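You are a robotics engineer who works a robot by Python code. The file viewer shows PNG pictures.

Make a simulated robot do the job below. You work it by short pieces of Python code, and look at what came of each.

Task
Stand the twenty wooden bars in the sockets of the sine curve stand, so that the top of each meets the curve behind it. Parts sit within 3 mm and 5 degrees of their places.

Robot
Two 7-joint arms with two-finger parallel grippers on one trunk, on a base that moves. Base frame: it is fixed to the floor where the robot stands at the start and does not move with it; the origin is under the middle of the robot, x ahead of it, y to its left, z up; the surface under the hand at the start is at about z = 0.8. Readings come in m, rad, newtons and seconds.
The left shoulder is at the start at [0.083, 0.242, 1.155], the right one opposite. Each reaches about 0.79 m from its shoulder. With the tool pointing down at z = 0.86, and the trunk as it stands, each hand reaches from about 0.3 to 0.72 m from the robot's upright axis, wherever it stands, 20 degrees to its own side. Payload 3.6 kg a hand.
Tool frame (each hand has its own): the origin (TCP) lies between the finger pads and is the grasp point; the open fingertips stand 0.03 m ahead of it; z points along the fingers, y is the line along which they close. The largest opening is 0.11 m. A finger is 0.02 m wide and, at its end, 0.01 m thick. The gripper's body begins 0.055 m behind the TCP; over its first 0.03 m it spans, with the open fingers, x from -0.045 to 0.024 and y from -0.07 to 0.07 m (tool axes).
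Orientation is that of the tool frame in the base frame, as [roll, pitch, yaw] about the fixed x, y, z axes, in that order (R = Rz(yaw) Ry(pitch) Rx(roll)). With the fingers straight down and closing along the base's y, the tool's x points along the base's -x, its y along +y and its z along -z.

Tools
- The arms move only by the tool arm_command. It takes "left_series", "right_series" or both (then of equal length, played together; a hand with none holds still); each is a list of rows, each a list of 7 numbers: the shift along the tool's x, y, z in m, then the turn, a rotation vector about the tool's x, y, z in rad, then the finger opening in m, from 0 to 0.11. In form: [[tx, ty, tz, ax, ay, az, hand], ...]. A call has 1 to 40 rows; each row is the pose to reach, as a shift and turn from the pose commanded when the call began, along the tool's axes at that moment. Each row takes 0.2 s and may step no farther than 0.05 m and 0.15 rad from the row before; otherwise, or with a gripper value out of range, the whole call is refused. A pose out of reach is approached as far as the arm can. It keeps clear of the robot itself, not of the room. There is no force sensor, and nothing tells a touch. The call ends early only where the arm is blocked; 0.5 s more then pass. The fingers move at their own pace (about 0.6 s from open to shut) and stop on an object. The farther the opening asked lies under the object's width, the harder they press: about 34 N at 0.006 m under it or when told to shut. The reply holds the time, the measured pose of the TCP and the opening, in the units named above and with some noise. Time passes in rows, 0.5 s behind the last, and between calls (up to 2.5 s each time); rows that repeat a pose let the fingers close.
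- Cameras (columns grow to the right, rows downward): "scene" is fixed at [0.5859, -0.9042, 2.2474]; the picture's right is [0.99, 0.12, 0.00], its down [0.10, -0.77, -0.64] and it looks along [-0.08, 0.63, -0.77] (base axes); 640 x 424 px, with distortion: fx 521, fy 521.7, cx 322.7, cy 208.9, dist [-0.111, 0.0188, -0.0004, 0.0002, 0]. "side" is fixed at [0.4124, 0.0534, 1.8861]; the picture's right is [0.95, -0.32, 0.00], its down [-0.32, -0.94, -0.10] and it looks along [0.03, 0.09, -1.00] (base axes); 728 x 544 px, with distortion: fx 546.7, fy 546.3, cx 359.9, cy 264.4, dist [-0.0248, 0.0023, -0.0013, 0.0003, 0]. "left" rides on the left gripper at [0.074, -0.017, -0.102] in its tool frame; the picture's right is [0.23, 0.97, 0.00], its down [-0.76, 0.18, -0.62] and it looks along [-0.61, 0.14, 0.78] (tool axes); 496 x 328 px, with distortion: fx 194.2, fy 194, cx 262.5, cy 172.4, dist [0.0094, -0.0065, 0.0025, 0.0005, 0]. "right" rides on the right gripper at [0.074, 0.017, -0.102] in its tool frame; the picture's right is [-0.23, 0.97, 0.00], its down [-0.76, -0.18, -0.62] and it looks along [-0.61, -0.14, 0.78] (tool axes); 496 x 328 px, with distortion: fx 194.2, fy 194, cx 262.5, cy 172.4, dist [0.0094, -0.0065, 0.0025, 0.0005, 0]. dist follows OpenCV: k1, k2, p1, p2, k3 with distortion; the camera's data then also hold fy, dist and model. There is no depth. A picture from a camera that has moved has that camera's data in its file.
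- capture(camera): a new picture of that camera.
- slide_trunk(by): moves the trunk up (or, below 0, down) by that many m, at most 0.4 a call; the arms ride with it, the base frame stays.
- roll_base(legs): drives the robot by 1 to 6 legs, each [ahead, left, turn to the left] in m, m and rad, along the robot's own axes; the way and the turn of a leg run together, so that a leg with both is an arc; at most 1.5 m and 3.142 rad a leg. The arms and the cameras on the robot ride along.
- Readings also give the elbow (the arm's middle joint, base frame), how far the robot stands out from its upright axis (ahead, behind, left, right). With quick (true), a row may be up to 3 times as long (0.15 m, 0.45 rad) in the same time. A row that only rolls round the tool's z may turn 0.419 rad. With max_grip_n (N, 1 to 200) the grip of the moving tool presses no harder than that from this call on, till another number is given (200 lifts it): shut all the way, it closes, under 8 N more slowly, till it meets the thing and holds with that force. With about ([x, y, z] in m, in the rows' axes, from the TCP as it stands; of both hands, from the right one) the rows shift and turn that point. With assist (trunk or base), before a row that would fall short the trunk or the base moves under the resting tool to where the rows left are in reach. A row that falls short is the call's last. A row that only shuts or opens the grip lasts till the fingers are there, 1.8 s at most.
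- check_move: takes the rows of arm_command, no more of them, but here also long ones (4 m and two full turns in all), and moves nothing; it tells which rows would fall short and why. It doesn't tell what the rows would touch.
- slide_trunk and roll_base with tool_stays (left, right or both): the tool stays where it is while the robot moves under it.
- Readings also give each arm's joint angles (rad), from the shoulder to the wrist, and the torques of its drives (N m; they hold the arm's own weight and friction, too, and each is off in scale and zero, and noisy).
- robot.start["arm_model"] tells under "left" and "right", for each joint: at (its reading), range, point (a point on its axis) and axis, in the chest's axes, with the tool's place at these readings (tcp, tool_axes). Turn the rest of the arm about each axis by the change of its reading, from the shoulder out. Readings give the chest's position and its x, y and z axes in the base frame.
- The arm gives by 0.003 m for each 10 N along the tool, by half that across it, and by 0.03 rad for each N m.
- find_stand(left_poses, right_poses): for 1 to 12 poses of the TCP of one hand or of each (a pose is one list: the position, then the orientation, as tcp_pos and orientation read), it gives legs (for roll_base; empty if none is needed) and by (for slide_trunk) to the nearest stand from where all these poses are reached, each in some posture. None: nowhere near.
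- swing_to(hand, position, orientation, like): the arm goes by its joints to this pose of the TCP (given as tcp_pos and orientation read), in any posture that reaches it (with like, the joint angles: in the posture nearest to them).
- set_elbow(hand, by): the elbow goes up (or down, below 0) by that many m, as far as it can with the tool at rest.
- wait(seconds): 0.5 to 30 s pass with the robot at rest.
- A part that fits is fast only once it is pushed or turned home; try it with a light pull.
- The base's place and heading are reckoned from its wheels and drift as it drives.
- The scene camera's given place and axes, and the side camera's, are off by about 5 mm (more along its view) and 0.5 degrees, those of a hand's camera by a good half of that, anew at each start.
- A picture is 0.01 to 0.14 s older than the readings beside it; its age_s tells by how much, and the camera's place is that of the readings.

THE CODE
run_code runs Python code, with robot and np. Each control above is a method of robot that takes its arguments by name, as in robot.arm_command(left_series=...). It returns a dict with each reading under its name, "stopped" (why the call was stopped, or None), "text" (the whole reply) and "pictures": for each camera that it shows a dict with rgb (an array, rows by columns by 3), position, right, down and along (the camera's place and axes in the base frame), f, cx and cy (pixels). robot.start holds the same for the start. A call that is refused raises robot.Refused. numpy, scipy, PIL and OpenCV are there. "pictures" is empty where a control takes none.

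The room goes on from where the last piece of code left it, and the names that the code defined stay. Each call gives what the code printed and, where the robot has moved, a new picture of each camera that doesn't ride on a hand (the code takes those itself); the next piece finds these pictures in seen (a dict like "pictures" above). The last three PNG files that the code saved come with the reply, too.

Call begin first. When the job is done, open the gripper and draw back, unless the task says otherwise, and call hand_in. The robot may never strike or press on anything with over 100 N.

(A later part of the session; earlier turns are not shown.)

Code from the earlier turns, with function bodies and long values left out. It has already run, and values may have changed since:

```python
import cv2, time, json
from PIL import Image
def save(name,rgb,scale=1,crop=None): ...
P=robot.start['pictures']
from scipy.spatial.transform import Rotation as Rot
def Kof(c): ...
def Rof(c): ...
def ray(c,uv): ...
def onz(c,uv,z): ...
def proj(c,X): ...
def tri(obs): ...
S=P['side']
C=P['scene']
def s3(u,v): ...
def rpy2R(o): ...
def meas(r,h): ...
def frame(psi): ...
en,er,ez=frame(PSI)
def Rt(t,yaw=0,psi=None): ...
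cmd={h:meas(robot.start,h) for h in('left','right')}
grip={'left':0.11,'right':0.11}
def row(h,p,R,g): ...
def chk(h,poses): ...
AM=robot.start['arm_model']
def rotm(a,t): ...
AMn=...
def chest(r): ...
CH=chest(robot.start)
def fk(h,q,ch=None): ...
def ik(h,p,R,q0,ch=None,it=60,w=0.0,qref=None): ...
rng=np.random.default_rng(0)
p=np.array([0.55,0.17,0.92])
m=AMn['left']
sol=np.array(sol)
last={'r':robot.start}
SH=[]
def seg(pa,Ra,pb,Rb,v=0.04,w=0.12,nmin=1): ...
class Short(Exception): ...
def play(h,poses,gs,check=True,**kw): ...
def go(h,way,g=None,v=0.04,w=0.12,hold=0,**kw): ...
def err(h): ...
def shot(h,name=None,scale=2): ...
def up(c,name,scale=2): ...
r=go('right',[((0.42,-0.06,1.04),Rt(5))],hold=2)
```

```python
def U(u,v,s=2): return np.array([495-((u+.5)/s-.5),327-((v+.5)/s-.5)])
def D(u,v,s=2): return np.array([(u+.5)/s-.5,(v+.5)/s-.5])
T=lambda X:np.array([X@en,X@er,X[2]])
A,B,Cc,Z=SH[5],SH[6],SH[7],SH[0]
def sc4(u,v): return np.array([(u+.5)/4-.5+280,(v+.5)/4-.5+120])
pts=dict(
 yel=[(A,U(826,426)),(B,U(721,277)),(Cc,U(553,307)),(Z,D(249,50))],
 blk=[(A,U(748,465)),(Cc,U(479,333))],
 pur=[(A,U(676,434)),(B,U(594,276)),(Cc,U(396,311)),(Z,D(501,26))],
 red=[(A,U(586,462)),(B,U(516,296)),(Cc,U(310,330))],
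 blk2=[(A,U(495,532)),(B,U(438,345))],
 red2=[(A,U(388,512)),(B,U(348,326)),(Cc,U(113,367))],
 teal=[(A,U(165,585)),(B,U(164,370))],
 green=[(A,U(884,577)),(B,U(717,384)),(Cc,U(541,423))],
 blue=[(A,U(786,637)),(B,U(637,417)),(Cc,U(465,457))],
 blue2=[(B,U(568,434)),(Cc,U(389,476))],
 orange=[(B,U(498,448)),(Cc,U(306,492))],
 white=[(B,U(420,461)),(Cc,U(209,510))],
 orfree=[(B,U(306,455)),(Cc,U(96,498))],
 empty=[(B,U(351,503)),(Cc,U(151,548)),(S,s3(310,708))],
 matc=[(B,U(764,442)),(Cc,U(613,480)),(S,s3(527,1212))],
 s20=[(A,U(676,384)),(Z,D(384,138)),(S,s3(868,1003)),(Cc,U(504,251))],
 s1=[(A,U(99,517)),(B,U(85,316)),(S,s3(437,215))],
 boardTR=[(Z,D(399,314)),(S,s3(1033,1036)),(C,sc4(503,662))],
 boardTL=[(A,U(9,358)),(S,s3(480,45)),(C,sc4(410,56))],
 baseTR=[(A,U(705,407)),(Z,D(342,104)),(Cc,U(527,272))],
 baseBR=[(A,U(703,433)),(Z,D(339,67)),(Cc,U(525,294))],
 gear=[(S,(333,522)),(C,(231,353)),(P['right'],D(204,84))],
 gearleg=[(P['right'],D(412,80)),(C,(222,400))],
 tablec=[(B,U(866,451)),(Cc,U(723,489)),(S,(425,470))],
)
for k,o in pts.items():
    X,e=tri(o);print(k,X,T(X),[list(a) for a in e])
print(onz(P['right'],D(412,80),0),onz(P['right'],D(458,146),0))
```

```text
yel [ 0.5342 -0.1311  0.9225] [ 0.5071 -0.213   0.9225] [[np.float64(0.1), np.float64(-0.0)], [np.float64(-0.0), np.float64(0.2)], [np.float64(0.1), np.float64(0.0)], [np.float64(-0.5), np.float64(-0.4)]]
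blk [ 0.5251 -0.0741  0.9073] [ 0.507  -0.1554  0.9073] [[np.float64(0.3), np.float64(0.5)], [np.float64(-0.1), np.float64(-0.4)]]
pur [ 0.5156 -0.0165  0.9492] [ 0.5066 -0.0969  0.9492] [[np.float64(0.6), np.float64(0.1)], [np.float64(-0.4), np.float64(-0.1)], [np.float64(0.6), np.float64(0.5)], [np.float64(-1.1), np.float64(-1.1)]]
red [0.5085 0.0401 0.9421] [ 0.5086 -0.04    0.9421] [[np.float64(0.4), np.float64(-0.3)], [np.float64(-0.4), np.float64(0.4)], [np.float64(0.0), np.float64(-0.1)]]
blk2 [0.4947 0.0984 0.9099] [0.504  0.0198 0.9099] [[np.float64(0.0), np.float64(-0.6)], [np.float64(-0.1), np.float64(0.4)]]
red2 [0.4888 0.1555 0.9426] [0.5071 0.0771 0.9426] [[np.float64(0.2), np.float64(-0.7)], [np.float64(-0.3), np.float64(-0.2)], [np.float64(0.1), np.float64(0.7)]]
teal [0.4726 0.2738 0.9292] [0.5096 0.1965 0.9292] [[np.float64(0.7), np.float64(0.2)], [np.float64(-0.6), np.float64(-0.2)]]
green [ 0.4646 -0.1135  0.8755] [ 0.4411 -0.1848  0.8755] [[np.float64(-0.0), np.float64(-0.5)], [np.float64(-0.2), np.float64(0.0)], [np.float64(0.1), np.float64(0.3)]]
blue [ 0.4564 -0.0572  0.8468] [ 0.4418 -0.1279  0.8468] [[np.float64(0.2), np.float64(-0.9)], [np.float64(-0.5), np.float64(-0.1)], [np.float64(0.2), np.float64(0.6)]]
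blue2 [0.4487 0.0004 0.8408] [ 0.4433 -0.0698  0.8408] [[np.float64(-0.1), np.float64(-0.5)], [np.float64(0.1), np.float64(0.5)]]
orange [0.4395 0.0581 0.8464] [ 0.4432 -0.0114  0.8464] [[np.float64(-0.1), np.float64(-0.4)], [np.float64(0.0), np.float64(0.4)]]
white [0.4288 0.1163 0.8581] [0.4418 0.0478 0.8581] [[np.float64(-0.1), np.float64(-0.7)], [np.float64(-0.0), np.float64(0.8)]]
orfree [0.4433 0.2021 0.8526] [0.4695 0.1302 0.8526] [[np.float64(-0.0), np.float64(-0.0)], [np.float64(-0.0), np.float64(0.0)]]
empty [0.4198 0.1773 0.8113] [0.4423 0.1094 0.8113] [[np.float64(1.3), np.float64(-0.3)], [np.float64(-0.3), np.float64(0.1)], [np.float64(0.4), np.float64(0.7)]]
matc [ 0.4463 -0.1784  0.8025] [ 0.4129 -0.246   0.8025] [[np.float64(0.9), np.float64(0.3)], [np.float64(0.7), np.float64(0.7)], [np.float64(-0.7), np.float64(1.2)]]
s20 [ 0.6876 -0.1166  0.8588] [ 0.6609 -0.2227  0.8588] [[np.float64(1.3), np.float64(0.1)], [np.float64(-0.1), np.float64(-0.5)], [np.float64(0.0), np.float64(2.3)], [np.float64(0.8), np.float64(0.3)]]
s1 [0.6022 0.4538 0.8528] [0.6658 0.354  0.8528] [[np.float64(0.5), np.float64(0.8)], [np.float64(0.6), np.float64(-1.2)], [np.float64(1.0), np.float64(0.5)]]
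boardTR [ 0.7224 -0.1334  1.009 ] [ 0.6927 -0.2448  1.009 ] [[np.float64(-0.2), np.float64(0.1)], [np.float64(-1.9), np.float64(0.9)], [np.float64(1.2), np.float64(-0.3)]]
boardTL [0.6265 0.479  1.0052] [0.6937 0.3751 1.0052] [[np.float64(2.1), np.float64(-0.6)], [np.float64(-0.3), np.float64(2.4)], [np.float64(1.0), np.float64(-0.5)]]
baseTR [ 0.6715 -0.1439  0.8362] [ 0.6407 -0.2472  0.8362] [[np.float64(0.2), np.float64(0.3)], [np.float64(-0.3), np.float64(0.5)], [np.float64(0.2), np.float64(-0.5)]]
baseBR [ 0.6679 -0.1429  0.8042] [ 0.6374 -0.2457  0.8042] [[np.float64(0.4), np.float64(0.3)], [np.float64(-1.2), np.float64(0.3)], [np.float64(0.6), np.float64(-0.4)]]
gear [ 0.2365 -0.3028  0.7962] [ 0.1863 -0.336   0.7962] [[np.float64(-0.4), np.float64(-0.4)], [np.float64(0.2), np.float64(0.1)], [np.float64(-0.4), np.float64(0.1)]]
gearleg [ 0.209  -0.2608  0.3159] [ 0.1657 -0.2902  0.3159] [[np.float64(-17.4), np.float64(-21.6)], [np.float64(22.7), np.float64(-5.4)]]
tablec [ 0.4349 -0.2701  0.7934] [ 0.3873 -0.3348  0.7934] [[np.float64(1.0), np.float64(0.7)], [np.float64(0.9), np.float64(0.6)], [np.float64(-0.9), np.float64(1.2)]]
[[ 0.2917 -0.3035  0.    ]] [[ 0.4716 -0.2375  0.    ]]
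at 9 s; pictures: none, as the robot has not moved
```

```python
def W(n,r,z): return n*en+r*er+z*ez
def tcpfor(G,R,d=0.018): return np.array(G)-R[:,2]*d
keys=[(0.663,-0.223,0.91),(0.663,-0.223,0.96),(0.663,-0.10,0.868),(0.663,0.355,0.93),(0.663,0.23,1.02),(0.442,-0.185,0.865),(0.442,-0.07,0.835),(0.442,0.048,0.85),(0.442,0.168,0.88),(0.442,0.168,0.97),(0.442,0.343,0.865),(0.507,-0.213,0.915),(0.507,0.312,0.94),(0.507,0.08,1.02)]
def chat(bx,by,hd,dz=0):
    Rz=Rot.from_euler('z',hd,degrees=True).as_matrix(); return Rz@CH[0]+[bx,by,dz],Rz@CH[1]
q0=np.array([1.68,0.68,-1.71,1.93,1.41,-1.63,2.0])
for t in (25,):
 for bx,by,hd in [(0,0,0),(0,0,-15),(0,0,-25),(0.0,-0.06,-10),(0.0,-0.10,0),(0.0,-0.10,-10),(-0.03,-0.12,-10),(0,-0.15,0),(0.02,-0.15,9)]:
    ch=chat(bx,by,hd);out=[]
    for k in keys:
        q,e=ik('left',tcpfor(W(*k),Rt(t)),Rt(t),q0,ch,w=0.1,qref=q0)
        out.append(q[3] if e<1e-3 else -e*10)
    print(t,bx,by,hd,np.round(out,2))
S2=seen['side']
save('a',S2['rgb'],3,(150,240,450,544))
for uv in [(310,380),(262,293),(300,330),(305,430),(250,448),(200,315)]: print(uv,onz(S2,uv,0.1),onz(S2,uv,0.3))
for uv in [(240,390),(248,370)]: print(uv,onz(S2,uv,0.7),onz(S2,uv,0.9))
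save('b',seen['scene']['rgb'],3,(100,200,340,424))
```

```text
25 0 0 0 [-1.75 -1.73  0.87  1.52  1.61  1.47  1.88  2.23  2.46 -0.09  2.37  1.16  2.25  2.15]
25 0 0 -15 [ 0.78  0.81  1.36  1.72  1.86  1.77  2.14  2.46 -0.85 -1.09  2.45  1.53  2.39  2.4 ]
25 0 0 -25 [ 1.17  1.19  1.6   1.78  1.96  1.95  2.29 -0.5  -1.48 -1.72  2.44  1.75  2.42 -0.2 ]
25 0.0 -0.06 -10 [ 0.9   0.93  1.37  1.5   1.7   1.88  2.2   2.46 -0.4  -0.65  2.28  1.65  2.22  2.36]
25 0.0 -0.1 0 [0.6  0.64 1.17 1.23 1.47 1.83 2.12 2.34 2.42 2.47 2.12 1.56 2.03 2.21]
25 0.0 -0.1 -10 [ 1.07  1.09  1.44  1.36  1.63  2.    2.28  2.49 -0.16 -0.42  2.16  1.78  2.11  2.36]
25 -0.03 -0.12 -10 [0.92 0.94 1.3  1.13 1.44 1.97 2.22 2.39 2.4  2.45 2.03 1.72 1.96 2.24]
25 0 -0.15 0 [0.87 0.9  1.25 1.   1.35 1.96 2.2  2.35 2.35 2.4  1.96 1.71 1.89 2.19]
25 0.02 -0.15 9 [0.61 0.65 1.11 0.92 1.27 1.87 2.12 2.29 2.3  2.35 1.95 1.6  1.86 2.12]
(310, 380) [[ 0.1953 -0.0867  0.1   ]] [[ 0.2196 -0.071   0.3   ]]
(262, 293) [[0.1341 0.23   0.1   ]] [[0.1653 0.2103 0.3   ]]
(300, 330) [[0.2146 0.076  0.1   ]] [[0.2368 0.0735 0.3   ]]
(305, 430) [[ 0.1306 -0.2319  0.1   ]] [[ 0.1622 -0.2     0.3   ]]
(250, 448) [[-0.0538 -0.2298  0.1   ]] [[-0.0016 -0.1981  0.3   ]]
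(200, 315) [[-0.0799  0.2262  0.1   ]] [[-0.0248  0.2069  0.3   ]]
(240, 390) [[ 0.1195 -0.0121  0.7   ]] [[ 0.1689 -0.0011  0.9   ]]
(248, 370) [[0.1487 0.0228 0.7   ]] [[0.1931 0.028  0.9   ]]
at 9 s; pictures: a.png, b.png
```

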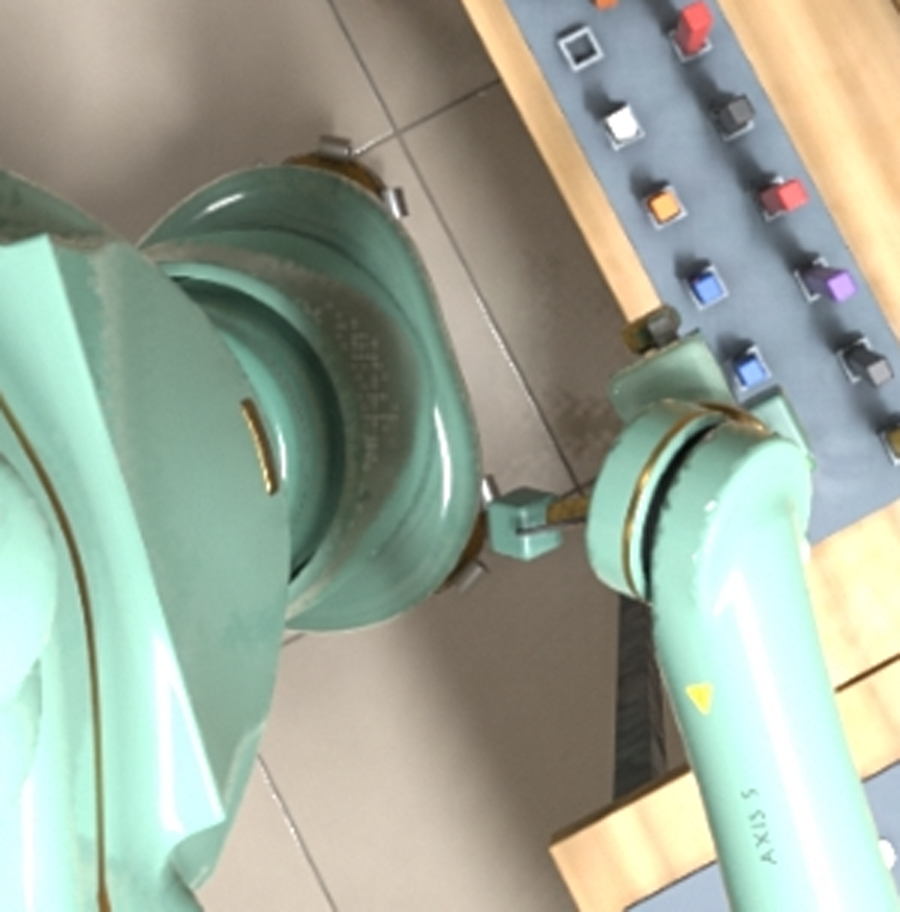

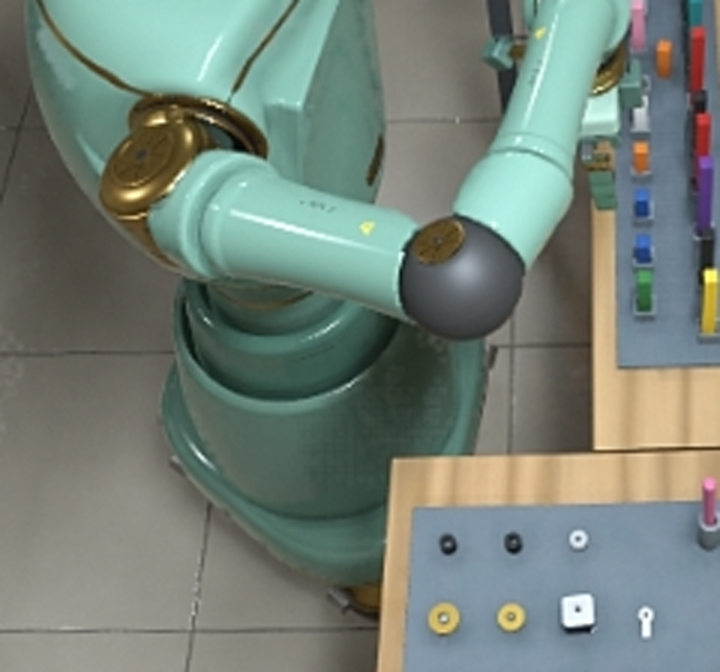

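```python
r=go('right',[((0.40,-0.08,1.15),Rt(0)),((0.36,-0.36,1.15),Rt(0,-20)),((0.26,-0.48,1.15),Rt(0,-50))],hold=1)
print(r['text'])
p=np.array([0.45,0.30,1.15]);R=Rt(20)
for qq in ([1.68,0.68,-1.71,1.93,1.41,-1.63,2.0],[1.9,0.6,-2.0,1.93,-2.5,1.4,-1.9]):
    q,e=ik('left',p,R,np.array(qq),w=0.1,qref=np.array(qq));print(q,e,fk('left',q)[2][3])
ch=chat(-0.03,-0.13,-7)
for qq in ([1.68,0.68,-1.71,1.93,1.41,-1.63,2.0],[1.9,0.6,-2.0,1.93,-2.5,1.4,-1.9]):
  for k in keys:
    q,e=ik('left',tcpfor(W(*k),Rt(25)),Rt(25),np.array(qq),ch,w=0.1,qref=np.array(qq));print(k,q.round(2),round(e,4),fk('left',q,ch)[2][3].round(2))
```

```text
Traceback (most recent call last):
  File "code9", line 2, in <module>
    r=go('right',[((0.40,-0.08,1.15),Rt(0)),((0.36,-0.36,1.15),Rt(0,-20)),((0.26,-0.48,1.15),Rt(0,-50))],hold=1)
  File "code5", line 30, in go
    return play(h,poses,[g]*len(poses),**kw)
  File "code5", line 15, in play
    if 'every row is in reach' not in c['text']: raise Short(c['text'])
                                                 ^^^^^^^^^^^^^^^^^^^^^^
Short: right hand would fall short: row 12, 13, 14, 15, 16, 17 (row 12: joint 1, 7 at its end (1 is at the shoulder); short by 0.03 m and 0.087 rad; another posture of the arm reaches the last pose; with assist the robot looks for a place from which the rows are in reach)
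at 9 s; pictures: scene, side
```

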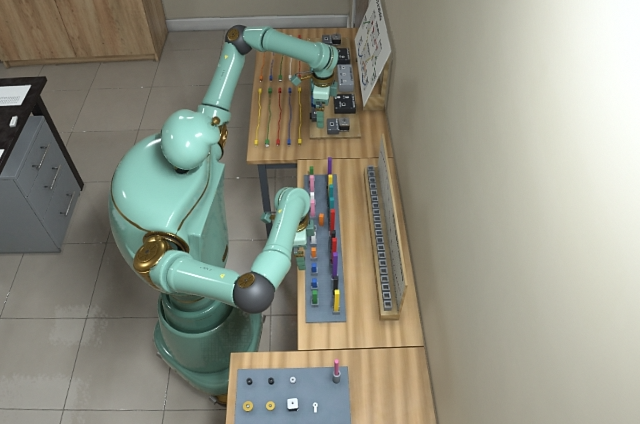

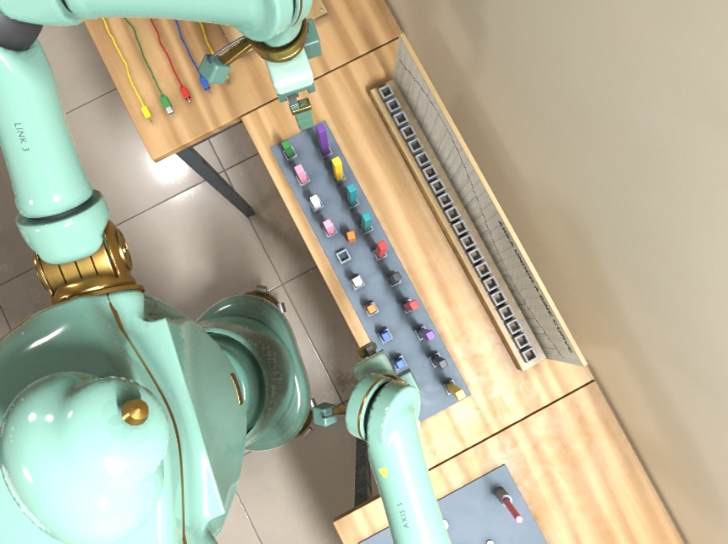

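```python
r=go('right',[((0.42,-0.08,1.15),Rt(0))],hold=1)
print(r['right_joint angles'])
qr=np.array(r['right_joint angles'])
for p,R in [((0.30,-0.48,1.12),Rt(20,-50)),((0.25,-0.52,1.10),Rt(20,-70)),((0.20,-0.55,1.10),Rt(20,-90))]:
    qq=np.array([1.5,0.9,-1.6,2.0,-2.0,1.7,-2.1])
    q,e=ik('right',np.array(p),R,qq,w=0.1,qref=qq);print(q,e,fk('right',q)[2][3])
p=np.array([0.45,0.30,1.15]);R=Rt(20)
for qq in ([1.68,0.68,-1.71,1.93,1.41,-1.63,2.0],[1.9,0.6,-2.0,1.93,-2.5,1.4,-1.9]):
    q,e=ik('left',p,R,np.array(qq),w=0.1,qref=np.array(qq));print(q,e,fk('left',q)[2][3])
ch=chat(-0.03,-0.13,-7)
for qq in ([1.68,0.68,-1.71,1.93,1.41,-1.63,2.0],[1.9,0.6,-2.0,1.93,-2.5,1.4,-1.9]):
  for k in keys:
    q,e=ik('left',tcpfor(W(*k),Rt(25)),Rt(25),np.array(qq),ch,w=0.1,qref=np.array(qq));print(k,q.round(2),round(e,4),fk('left',q,ch)[2][3].round(2))
```

```text
[2.313, 0.461, -1.635, 1.815, -1.691, 1.993, -2.602]
[ 1.8466  1.8474 -1.068   2.3119 -2.4399  2.4271 -2.9364] 0.00014946977791656661 [ 0.0205 -0.5482  1.1628]
[ 1.7394  2.0596 -1.0632  2.3407 -2.43    2.3397 -2.7082] 0.00017634778854680404 [-0.0417 -0.5285  1.17  ]
[ 1.6553  2.2159 -1.0352  2.3173 -2.4434  2.3507 -2.5359] 0.0001962460570674198 [-0.0833 -0.5054  1.185 ]
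[ 2.28    1.1199 -1.5875  2.0877  2.4113 -2.1115  1.842 ] 0.0001280972791885291 [0.2223 0.5105 1.237 ]
[ 2.573   1.0937 -1.9386  2.0873 -1.9953  1.9043 -2.6573] 7.78798718066025e-05 [0.2035 0.5071 1.271 ]
(0.663, -0.223, 0.91) [ 1.64  0.1  -1.57  0.82  1.56 -1.51  1.52] 0.0 [0.39 0.07 1.12]
(0.663, -0.223, 0.96) [ 1.73  0.12 -1.57  0.86  1.66 -1.6   1.54] 0.0002 [0.39 0.07 1.15]
(0.663, -0.1, 0.868) [ 1.59  0.5  -1.64  1.23  1.49 -1.4   1.54] 0.0001 [0.38 0.19 1.11]
(0.663, 0.355, 0.93) [ 1.61  1.28 -1.51  1.04  1.9  -1.24  0.38] 0.0002 [0.23 0.38 1.14]
(0.663, 0.23, 1.02) [ 1.85  1.22 -1.54  1.36  1.86 -1.56  0.9 ] 0.0001 [0.25 0.36 1.17]
(0.442, -0.185, 0.865) [ 1.65  0.39 -1.79  1.94  1.54 -1.82  2.49] 0.0 [0.39 0.15 1.12]
(0.442, -0.07, 0.835) [ 1.56  0.76 -1.83  2.18  1.32 -1.73  2.37] 0.0 [0.34 0.26 1.1 ]
(0.442, 0.048, 0.85) [ 1.55  1.21 -1.82  2.35  1.21 -1.55  2.05] 0.0 [0.25 0.36 1.12]
(0.442, 0.168, 0.88) [ 1.6   1.66 -1.78  2.36  1.28 -1.31  1.52] 0.0001 [0.12 0.41 1.15]
(0.442, 0.168, 0.97) [ 1.83  1.71 -1.63  2.41  1.69 -1.62  1.5 ] 0.0001 [0.11 0.41 1.15]
(0.442, 0.343, 0.865) [ 1.55  1.95 -1.79  1.98  1.52 -0.9   0.67] 0.0002 [0.03 0.41 1.17]
(0.507, -0.213, 0.915) [ 1.72  0.33 -1.7   1.68  1.65 -1.78  2.24] 0.0 [0.39 0.14 1.14]
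(0.507, 0.312, 0.94) [ 1.75  1.79 -1.66  1.91  1.72 -1.29  0.81] 0.0001 [0.08 0.41 1.15]
(0.507, 0.08, 1.02) [ 1.95  1.28 -1.61  2.19  1.87 -1.81  1.75] 0.0 [0.23 0.38 1.18]
(0.663, -0.223, 0.91) [ 1.74  0.09 -1.82  0.82 -2.19  1.38 -2.42] 0.0 [0.39 0.06 1.15]
(0.663, -0.223, 0.96) [ 1.83  0.1  -1.81  0.85 -2.17  1.47 -2.47] 0.0 [0.39 0.07 1.17]
(0.663, -0.1, 0.868) [ 1.76  0.47 -1.94  1.23 -2.2   1.22 -2.27] 0.0001 [0.38 0.18 1.15]
(0.663, 0.355, 0.93) [ 1.95  1.27 -2.02  1.04 -1.7   1.11 -2.98] 0.1303 [0.23 0.37 1.17]
(0.663, 0.23, 1.02) [ 2.21  1.19 -2.05  1.36 -1.97  1.38 -2.98] 0.0296 [0.25 0.36 1.21]
(0.442, -0.185, 0.865) [ 1.81  0.33 -1.98  1.94 -2.56  1.61 -1.61] 0.0 [0.39 0.14 1.16]
(0.442, -0.07, 0.835) [ 1.8   0.68 -2.12  2.18 -2.73  1.52 -1.6 ] 0.0 [0.36 0.25 1.15]
(0.442, 0.048, 0.85) [ 1.91  1.14 -2.23  2.35 -2.78  1.41 -1.82] 0.0 [0.27 0.35 1.16]
(0.442, 0.168, 0.88) [ 2.06  1.68 -2.21  2.36 -2.61  1.35 -2.4 ] 0.0001 [0.12 0.41 1.14]
(0.442, 0.168, 0.97) [ 2.23  1.72 -2.01  2.41 -2.46  1.69 -2.66] 0.0001 [0.11 0.41 1.13]
(0.442, 0.343, 0.865) [ 1.7   1.97 -1.88  1.98 -2.14  0.97 -2.98] 0.0022 [0.02 0.41 1.15]
(0.507, -0.213, 0.915) [ 1.89  0.29 -1.92  1.68 -2.37  1.56 -1.84] 0.0 [0.39 0.13 1.19]
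(0.507, 0.312, 0.94) [ 1.78  1.79 -1.69  1.91 -2.15  1.3  -2.98] 0.0222 [0.08 0.41 1.15]
(0.507, 0.08, 1.02) [ 2.35  1.25 -2.06  2.19 -2.28  1.64 -2.42] 0.0001 [0.22 0.37 1.21]
at 10 s; pictures: scene, side
```

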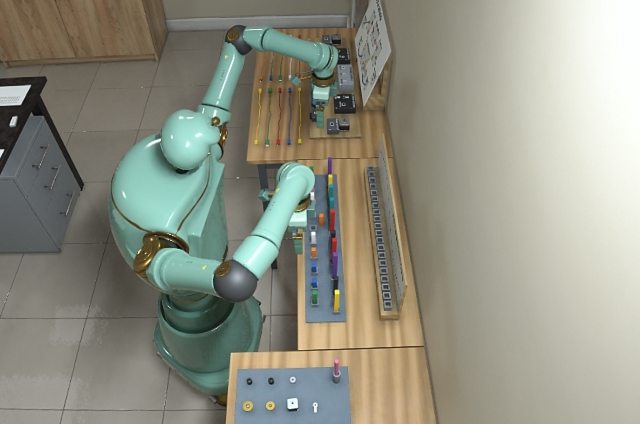

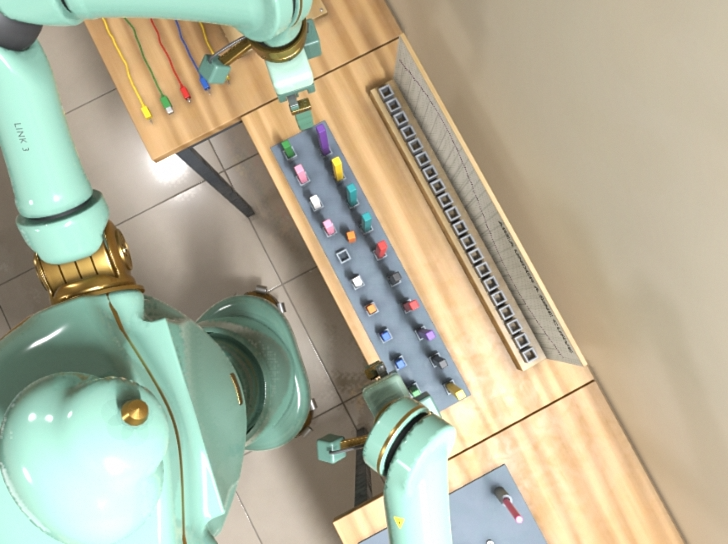

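```python
def R2rpy(R): return [float(v) for v in Rot.from_matrix(R).as_euler('xyz')]
def swing(h,p,R,like):
    r=robot.swing_to(hand=h,position=[float(v) for v in p],orientation=R2rpy(R),like=[float(v) for v in like]);last['r']=r
    cmd[h]=(np.array(p,float),R); print(r['stopped'],r[h+'_joint angles'],err(h)); return r
qq=np.array([1.8,1.6,-1.2,2.1,-2.0,2.0,-2.4]);p=np.array([0.28,-0.52,1.14]);R=Rt(15,-70)
q,e=ik('right',p,R,qq,w=0.1,qref=qq);print(q,e)
r=swing('right',p,R,q)
qq=np.array([1.9,1.1,-1.6,2.0,1.9,-1.9,1.7]);p=np.array([0.47,0.25,1.14]);R=Rt(25)
q,e=ik('left',p,R,qq,w=0.1,qref=qq);print(q,e)
r=swing('left',p,R,q)
print(r['text'])
```

```text
[ 1.596   1.8831 -0.8335  2.1472 -2.537   2.6146 -2.8982] 0.00019005409285528094
None [1.491, 1.915, -0.761, 2.15, -2.435, 2.515, -2.82] (array([-0.5,  1. ,  0. ]), array([-0.0564,  0.1961, -0.0499]))
[ 2.1858  0.9823 -1.5324  2.1145  2.2587 -2.0503  1.9627] 4.159939431674695e-05
None [2.189, 0.984, -1.531, 2.117, 2.26, -2.051, 1.96] (array([ 0.2, -0.5, -0.6]), array([-0.0579, -0.1638, -0.1812]))
t: 16.7
left_tcp_pos: [0.4702, 0.2495, 1.1394]
left_orientation: [-3.14, 0.439, -2.987]
left_gripper_width: 0.1099
left_joint angles: [2.189, 0.984, -1.531, 2.117, 2.26, -2.051, 1.96]
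left_joint torques: [9.91, -2.48, 6.83, -2.23, -0.49, -0.16, 0.07]
left_elbow: [0.2604, 0.4846, 1.2392]
right_tcp_pos: [0.2792, -0.5193, 1.1404]
right_orientation: [-3.138, 0.262, 2.079]
right_gripper_width: 0.1098
right_joint angles: [1.478, 1.916, -0.747, 2.147, -2.428, 2.512, -2.82]
right_joint torques: [2.08, 2.46, 7.32, -0.32, -0.3, -0.35, 0.02]
right_elbow: [0.0059, -0.5424, 1.1956]
trunk travel left (down, up): [-0.271, 0.492]
robot x, y, heading: [-0.0023, -0.0012, -0.0]
stands out: [0.501, 0.278, 0.549, 0.61]
chest position: [0.0632, 0.0001, 1.1564]
chest axes: [[0.9844, 0.0, -0.1758], [0.0, 1.0, 0.0001], [0.1758, -0.0001, 0.9844]]
at 17 s; pictures: scene, side
```

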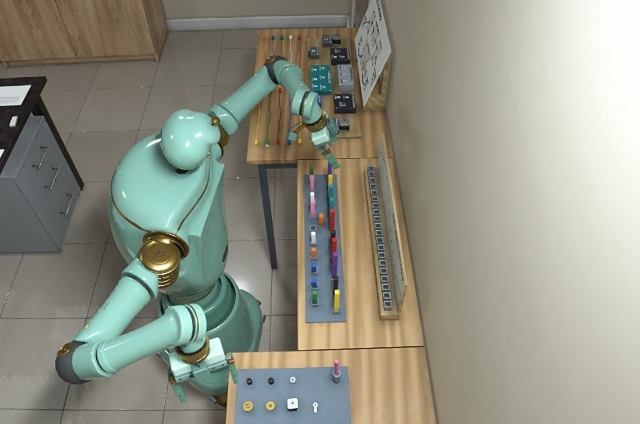

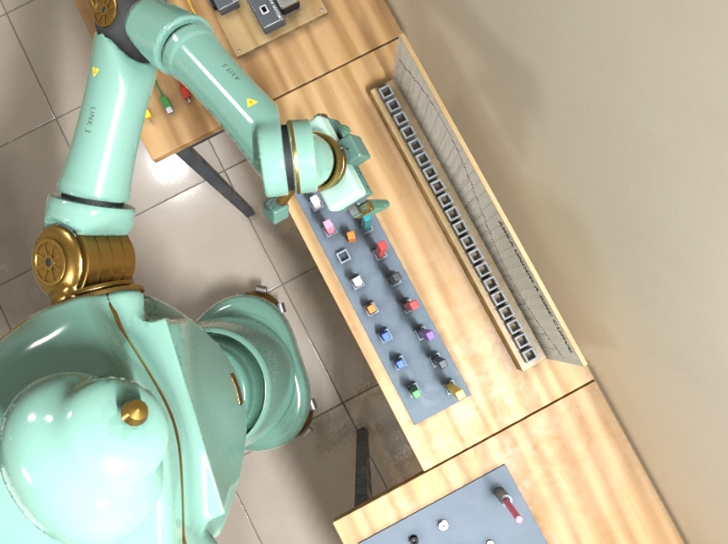

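```python
print(onz(seen['side'],(362,430),0))
r=robot.roll_base(legs=[[-0.03,0,0],[0,-0.13,0],[0,0,-0.11]]);last['r']=r
print(r['text'])
for h in cmd: cmd[h]=meas(r,h)
CH=chest(r)
```

```text
[[ 0.2974 -0.3093  0.    ]]
t: 19.2
left_tcp_pos: [0.4661, 0.0687, 1.1391]
left_orientation: [-3.141, 0.437, -3.1]
left_gripper_width: 0.1099
left_joint angles: [2.189, 0.984, -1.531, 2.115, 2.262, -2.053, 1.96]
left_joint torques: [9.74, -2.98, 6.97, -2.1, -0.58, 0.05, 0.05]
left_elbow: [0.2859, 0.3286, 1.238]
right_tcp_pos: [0.1908, -0.6747, 1.14]
right_orientation: [3.141, 0.265, 1.965]
right_gripper_width: 0.1098
right_joint angles: [1.485, 1.918, -0.752, 2.149, -2.424, 2.506, -2.817]
right_joint torques: [1.96, 2.21, 7.39, -0.21, -0.41, -0.25, 0.02]
right_elbow: [-0.0864, -0.665, 1.1945]
trunk travel left (down, up): [-0.27, 0.493]
robot x, y, heading: [-0.0296, -0.1245, -0.11]
stands out: [0.501, 0.296, 0.549, 0.61]
chest position: [0.0342, -0.1336, 1.1556]
chest axes: [[0.9781, -0.1111, -0.1761], [0.1127, 0.9936, -0.0008], [0.1751, -0.0191, 0.9844]]
at 19 s; pictures: scene, side
```

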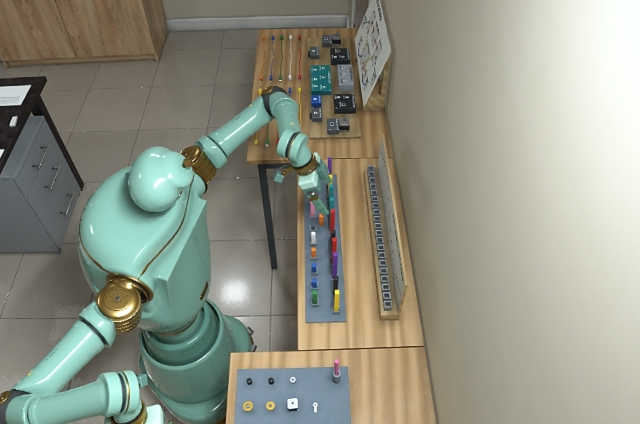

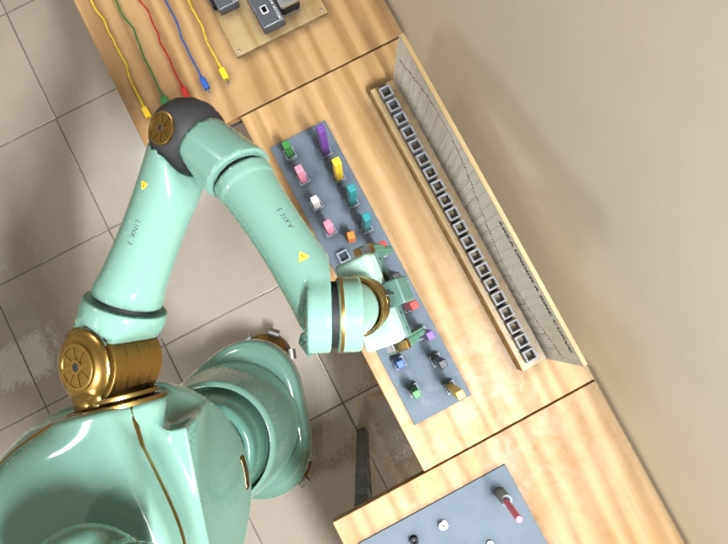

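```python
SUR=[]
def view(n,r_,z,t,yaw=0,name=None):
    go('left',[(W(n,r_,z),Rt(t,yaw))],hold=2)
    c=shot('left');SUR.append(c['id'])
    if name: up(c,name)
    print(c['id'],(n,r_,z,t,yaw),*err('left'),np.round(c['q'],2));return c
view(0.50,0.05,1.06,25)
view(0.60,0.05,1.03,25,name='a')
view(0.60,-0.07,1.02,25)
view(0.61,-0.18,1.0,25,name='b')
view(0.50,-0.18,1.03,20)
view(0.43,-0.13,1.02,5,name='c');
```

```text
8 (0.5, 0.05, 1.06, 25, 0) [-0.8224 -1.3016  1.5   ] [ 0.0522  0.2014 -0.1614] [ 1.98  1.16 -1.56  2.15  1.98 -1.92  1.87]
9 (0.6, 0.05, 1.03, 25, 0) [-1.3913 -0.3451  2.6   ] [-0.0328  0.0721 -0.1523] [ 1.83  1.01 -1.52  1.76  1.8  -1.75  1.56]
10 (0.6, -0.07, 1.02, 25, 0) [ 2.2366  1.3775 -0.1   ] [ 0.0699  0.0883 -0.104 ] [ 1.82  0.69 -1.56  1.62  1.78 -1.78  1.76]
11 (0.61, -0.18, 1.0, 25, 0) [ 1.8519 -0.0411 -0.6   ] [ 0.0699  0.0883 -0.104 ] [ 1.78  0.34 -1.57  1.31  1.73 -1.75  1.79]
12 (0.5, -0.18, 1.03, 20, 0) [-0.4024  0.3667  0.1   ] [ 0.0489 -0.1044  0.0983] [ 1.95  0.42 -1.65  1.72  2.   -1.88  2.17]
13 (0.43, -0.13, 1.02, 5, 0) [ 0.9575  0.0327 -0.7   ] [-0.0742 -0.1123  0.0214] [ 1.98  0.58 -1.66  1.93  2.27 -1.87  2.2 ]
at 27 s; pictures: scene, side, a.png, b.png, c.png
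```

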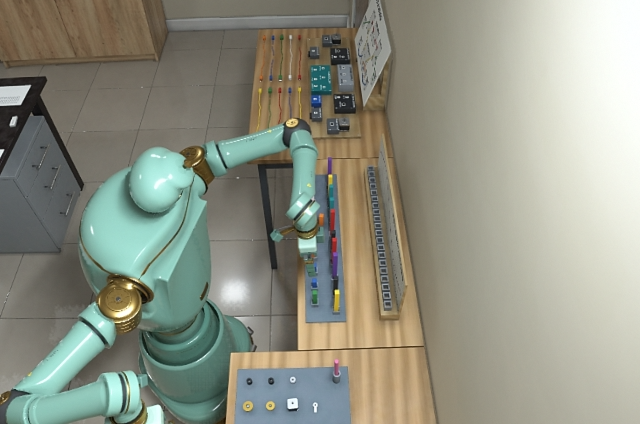

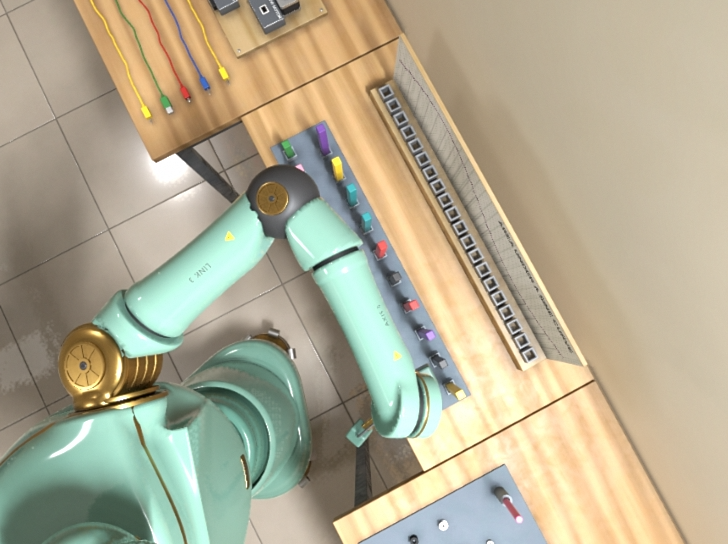

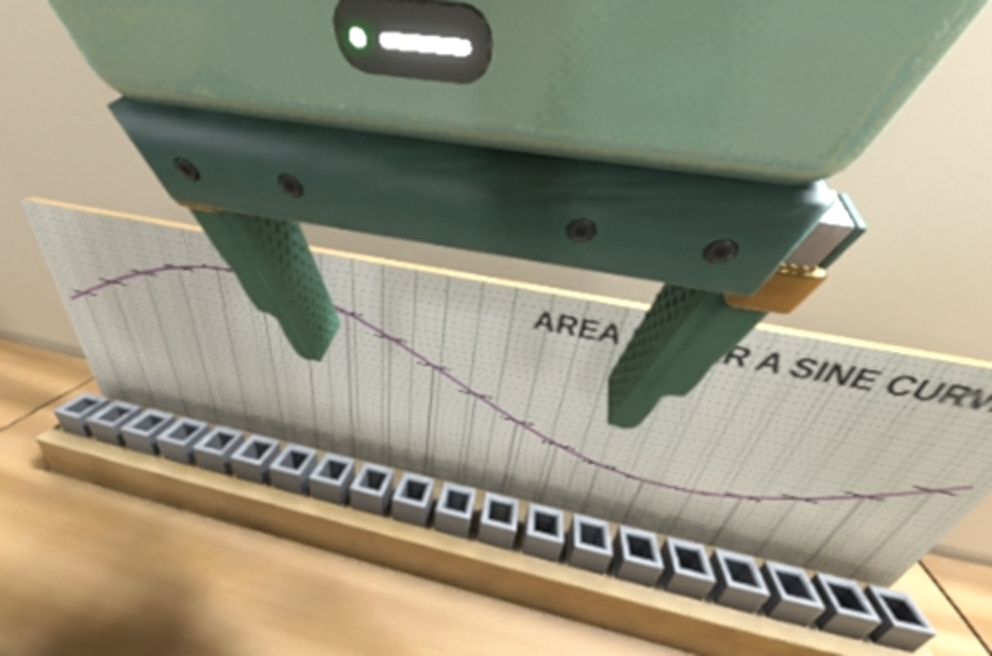

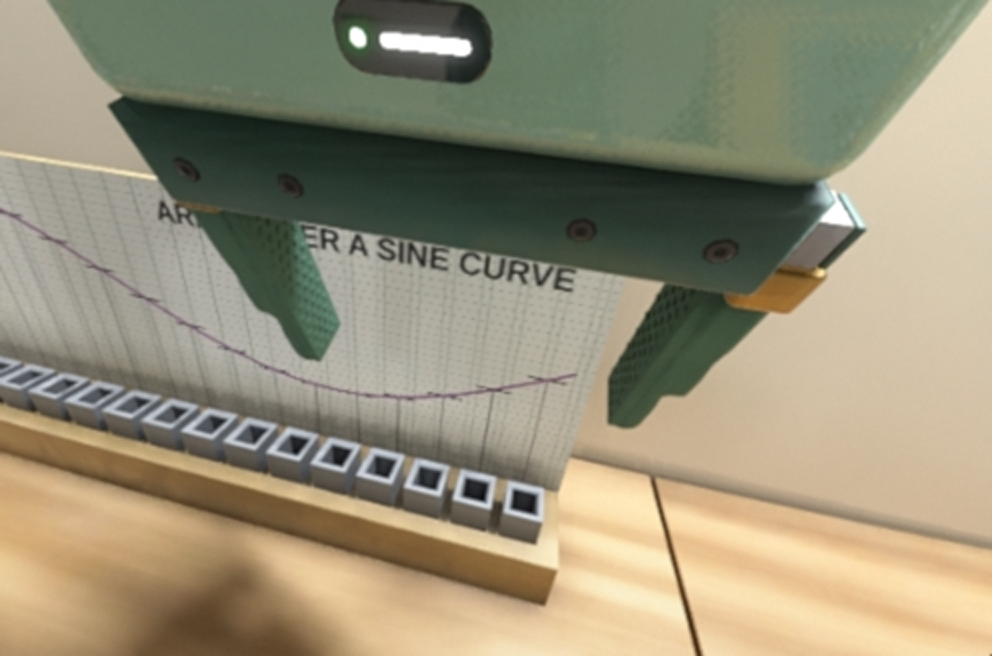

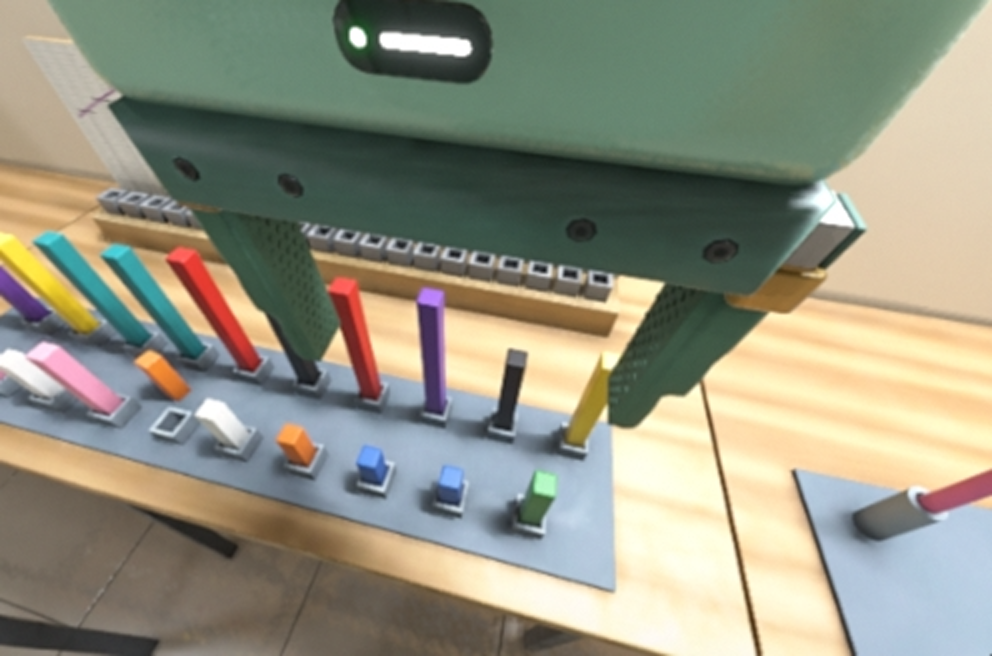

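```python
view(0.44,-0.03,1.02,5,yaw=-20)
view(0.44,0.06,1.02,5)
view(0.43,0.16,1.02,5,name='a')
view(0.44,0.28,1.02,5,name='b')
view(0.47,0.30,1.02,15,yaw=-25)
view(0.52,0.30,1.03,25)
view(0.60,0.32,1.02,25,name='c')
view(0.60,0.18,1.02,25)
view(0.62,0.18,1.02,5)
view(0.62,0.03,1.02,5)
view(0.60,-0.10,1.02,8)
view(0.57,-0.03,1.03,20,yaw=25)
view(0.57,0.12,1.03,20,yaw=-25)
view(0.58,0.12,1.03,40)
view(0.50,0.12,1.02,10,yaw=20)
view(0.50,0.14,1.02,0);
```

```text
14 (0.44, -0.03, 1.02, 5, -20) [ 0.1241  1.8995 -0.6   ] [-0.0756  0.0884  0.2438] [ 1.91  0.93 -1.56  2.1   2.29 -1.96  1.73]
15 (0.44, 0.06, 1.02, 5, 0) [-0.9968 -0.0925 -0.7   ] [ 0.0008 -0.2166  0.3701] [ 1.97  1.2  -1.61  2.17  2.3  -2.    1.91]
16 (0.43, 0.16, 1.02, 5, 0) [-0.1765 -0.497   0.2   ] [ 0.0008 -0.2166  0.3701] [ 1.96  1.51 -1.57  2.18  2.32 -2.07  1.65]
17 (0.44, 0.28, 1.02, 5, 0) [-0.3812 -0.3839  0.5   ] [ 0.0008 -0.2166  0.3701] [ 1.92  1.71 -1.52  1.96  2.3  -2.1   1.24]
18 (0.47, 0.3, 1.02, 15, -25) [1.8168 0.8693 1.4   ] [-0.1195 -0.0969 -0.0432] [ 1.97  1.75 -1.58  1.86  2.19 -1.84  0.52]
19 (0.52, 0.3, 1.03, 25, 0) [ 0.2324  0.2476 -0.8   ] [-0.1331 -0.3499 -0.0581] [ 1.93  1.7  -1.56  1.86  1.9  -1.61  0.92]
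20 (0.6, 0.32, 1.02, 25, 0) [ 0.546   0.0791 -0.2   ] [-0.1335 -0.3498 -0.1727] [ 1.87  1.47 -1.59  1.47  1.88 -1.48  0.72]
21 (0.6, 0.18, 1.02, 25, 0) [-1.3548 -0.7446  0.    ] [0.0092 0.1368 0.2729] [ 1.84  1.3  -1.57  1.73  1.8  -1.58  1.2 ]
22 (0.62, 0.18, 1.02, 5, 0) [-0.9086 -0.3733  0.1   ] [-0.1305 -0.1213  0.0736] [ 1.9   1.04 -1.64  1.26  2.21 -1.92  1.11]
23 (0.62, 0.03, 1.02, 5, 0) [-0.7737  0.28    0.4   ] [ 0.0002 -0.2166  0.0837] [ 1.9   0.78 -1.66  1.3   2.22 -1.89  1.4 ]
24 (0.6, -0.1, 1.02, 8, 0) [-0.0565 -2.5918  0.7   ] [-0.0207 -0.083   0.2538] [ 1.93  0.49 -1.71  1.27  2.19 -1.81  1.61]
25 (0.57, -0.03, 1.03, 20, 25) [ 2.0246 -0.937   0.2   ] [-0.0411 -0.0923 -0.0209] [ 2.09  0.7  -1.88  1.68  2.03 -1.8   2.22]
26 (0.57, 0.12, 1.03, 20, -25) [0.2898 0.1098 0.3   ] [-0.0517 -0.1004 -0.1421] [ 1.93  1.25 -1.63  1.78  2.01 -1.61  0.84]
27 (0.58, 0.12, 1.03, 40, 0) [0.6129 0.5454 0.5   ] [ 0.0767 -0.0384 -0.1984] [ 1.87  1.31 -1.64  2.04  1.44 -1.46  1.51]
28 (0.5, 0.12, 1.02, 10, 20) [ 0.428  -1.1398  1.1   ] [-0.0872 -0.1444 -0.0576] [ 1.98  1.25 -1.7   1.98  2.14 -1.94  1.97]
29 (0.5, 0.14, 1.02, 0, 0) [ 0.1567 -1.4936  0.6   ] [-0.26   -0.0407 -0.1998] [ 1.95  1.26 -1.66  1.83  2.34 -2.03  1.52]
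at 51 s; pictures: scene, side, a.png, b.png, c.png
```

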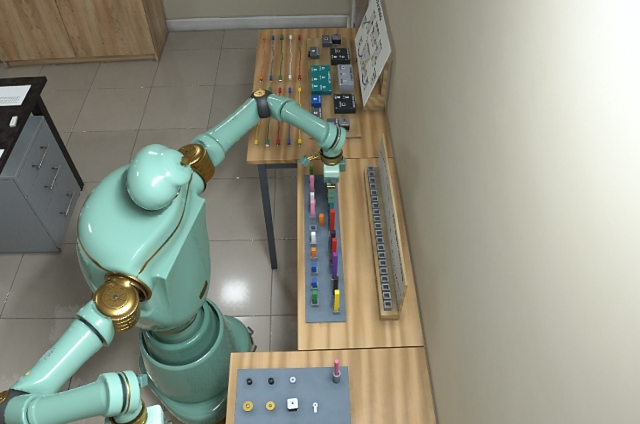

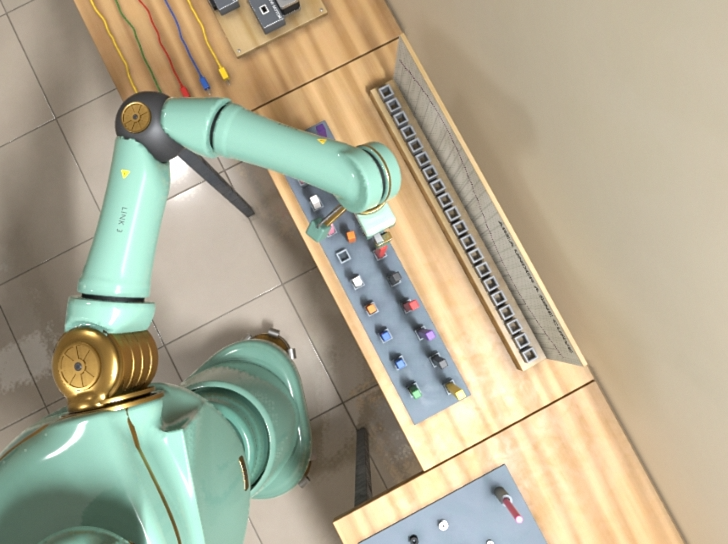

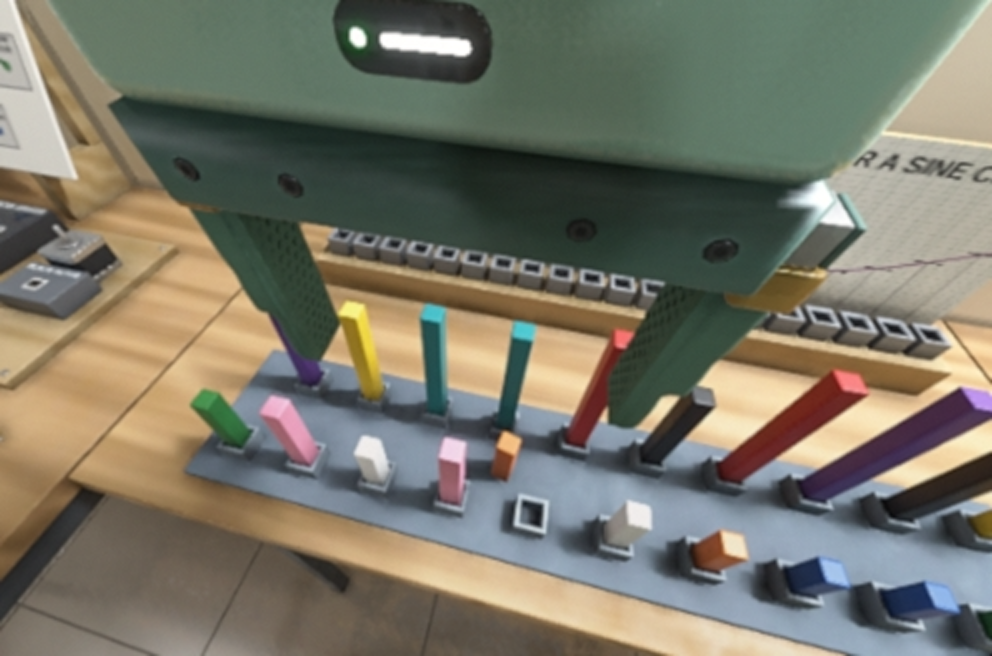

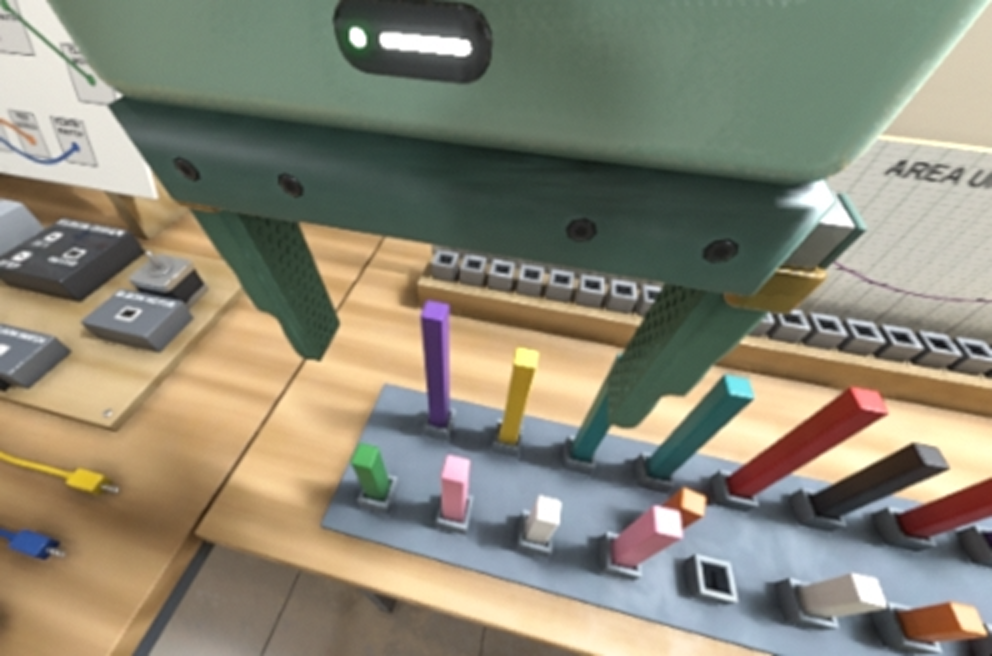

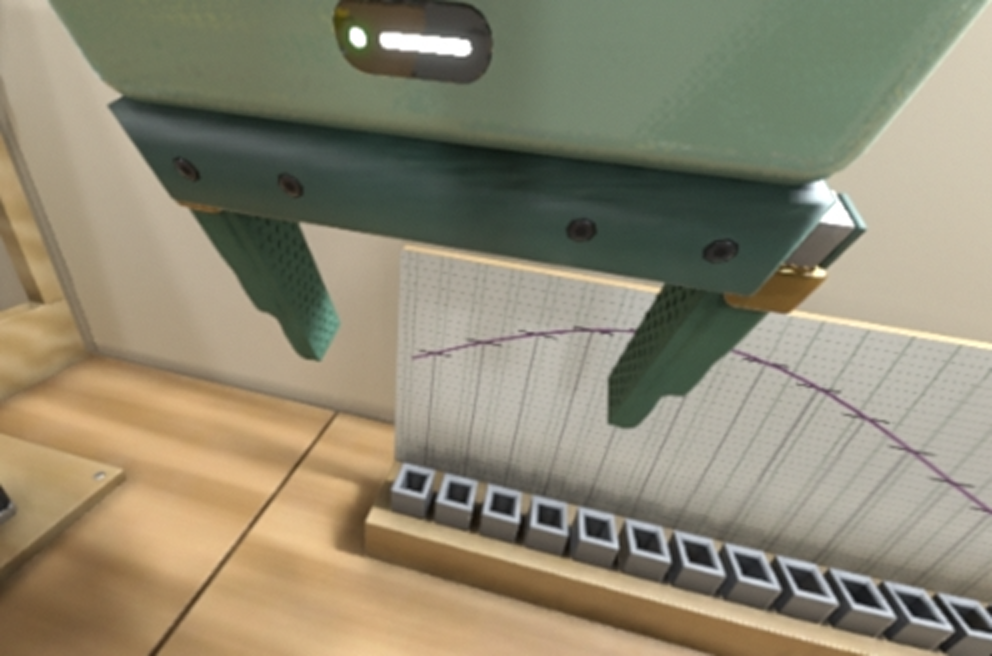

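```python
def upc(c,box,s): 
    im=c['rgb'][::-1,::-1][box[1]:box[3],box[0]:box[2]]; return cv2.resize(im,None,fx=s,fy=s,interpolation=cv2.INTER_CUBIC)
Image.fromarray(upc(SH[23],(150,130,350,260),6)).save('a.png')
Image.fromarray(upc(SH[16],(190,190,390,320),6)).save('b.png')
Image.fromarray(upc(SH[11],(120,190,320,320),6)).save('c.png')
for i in (9,13,20,25):
    c=SH[i];p,R=c['tool'];print(R.T@(c['position']-p),(Rof(c)@R).ravel())
```

```text
[ 0.0727 -0.017  -0.1012] [ 0.2263  0.9741  0.0007 -0.7622  0.1775 -0.6225 -0.6065  0.1403  0.7826]
[ 0.0735 -0.0167 -0.1028] [ 0.2259  0.9741  0.0002 -0.7617  0.1768 -0.6234 -0.6073  0.1407  0.7819]
[ 0.0735 -0.0166 -0.1032] [ 0.2288  0.9735 -0.0002 -0.7627  0.1791 -0.6215 -0.605   0.1423  0.7834]
[ 0.0732 -0.0164 -0.1033] [ 0.227   0.9739 -0.0023 -0.7619  0.176  -0.6234 -0.6067  0.1433  0.7819]
at 51 s; pictures: a.png, b.png, c.png
```

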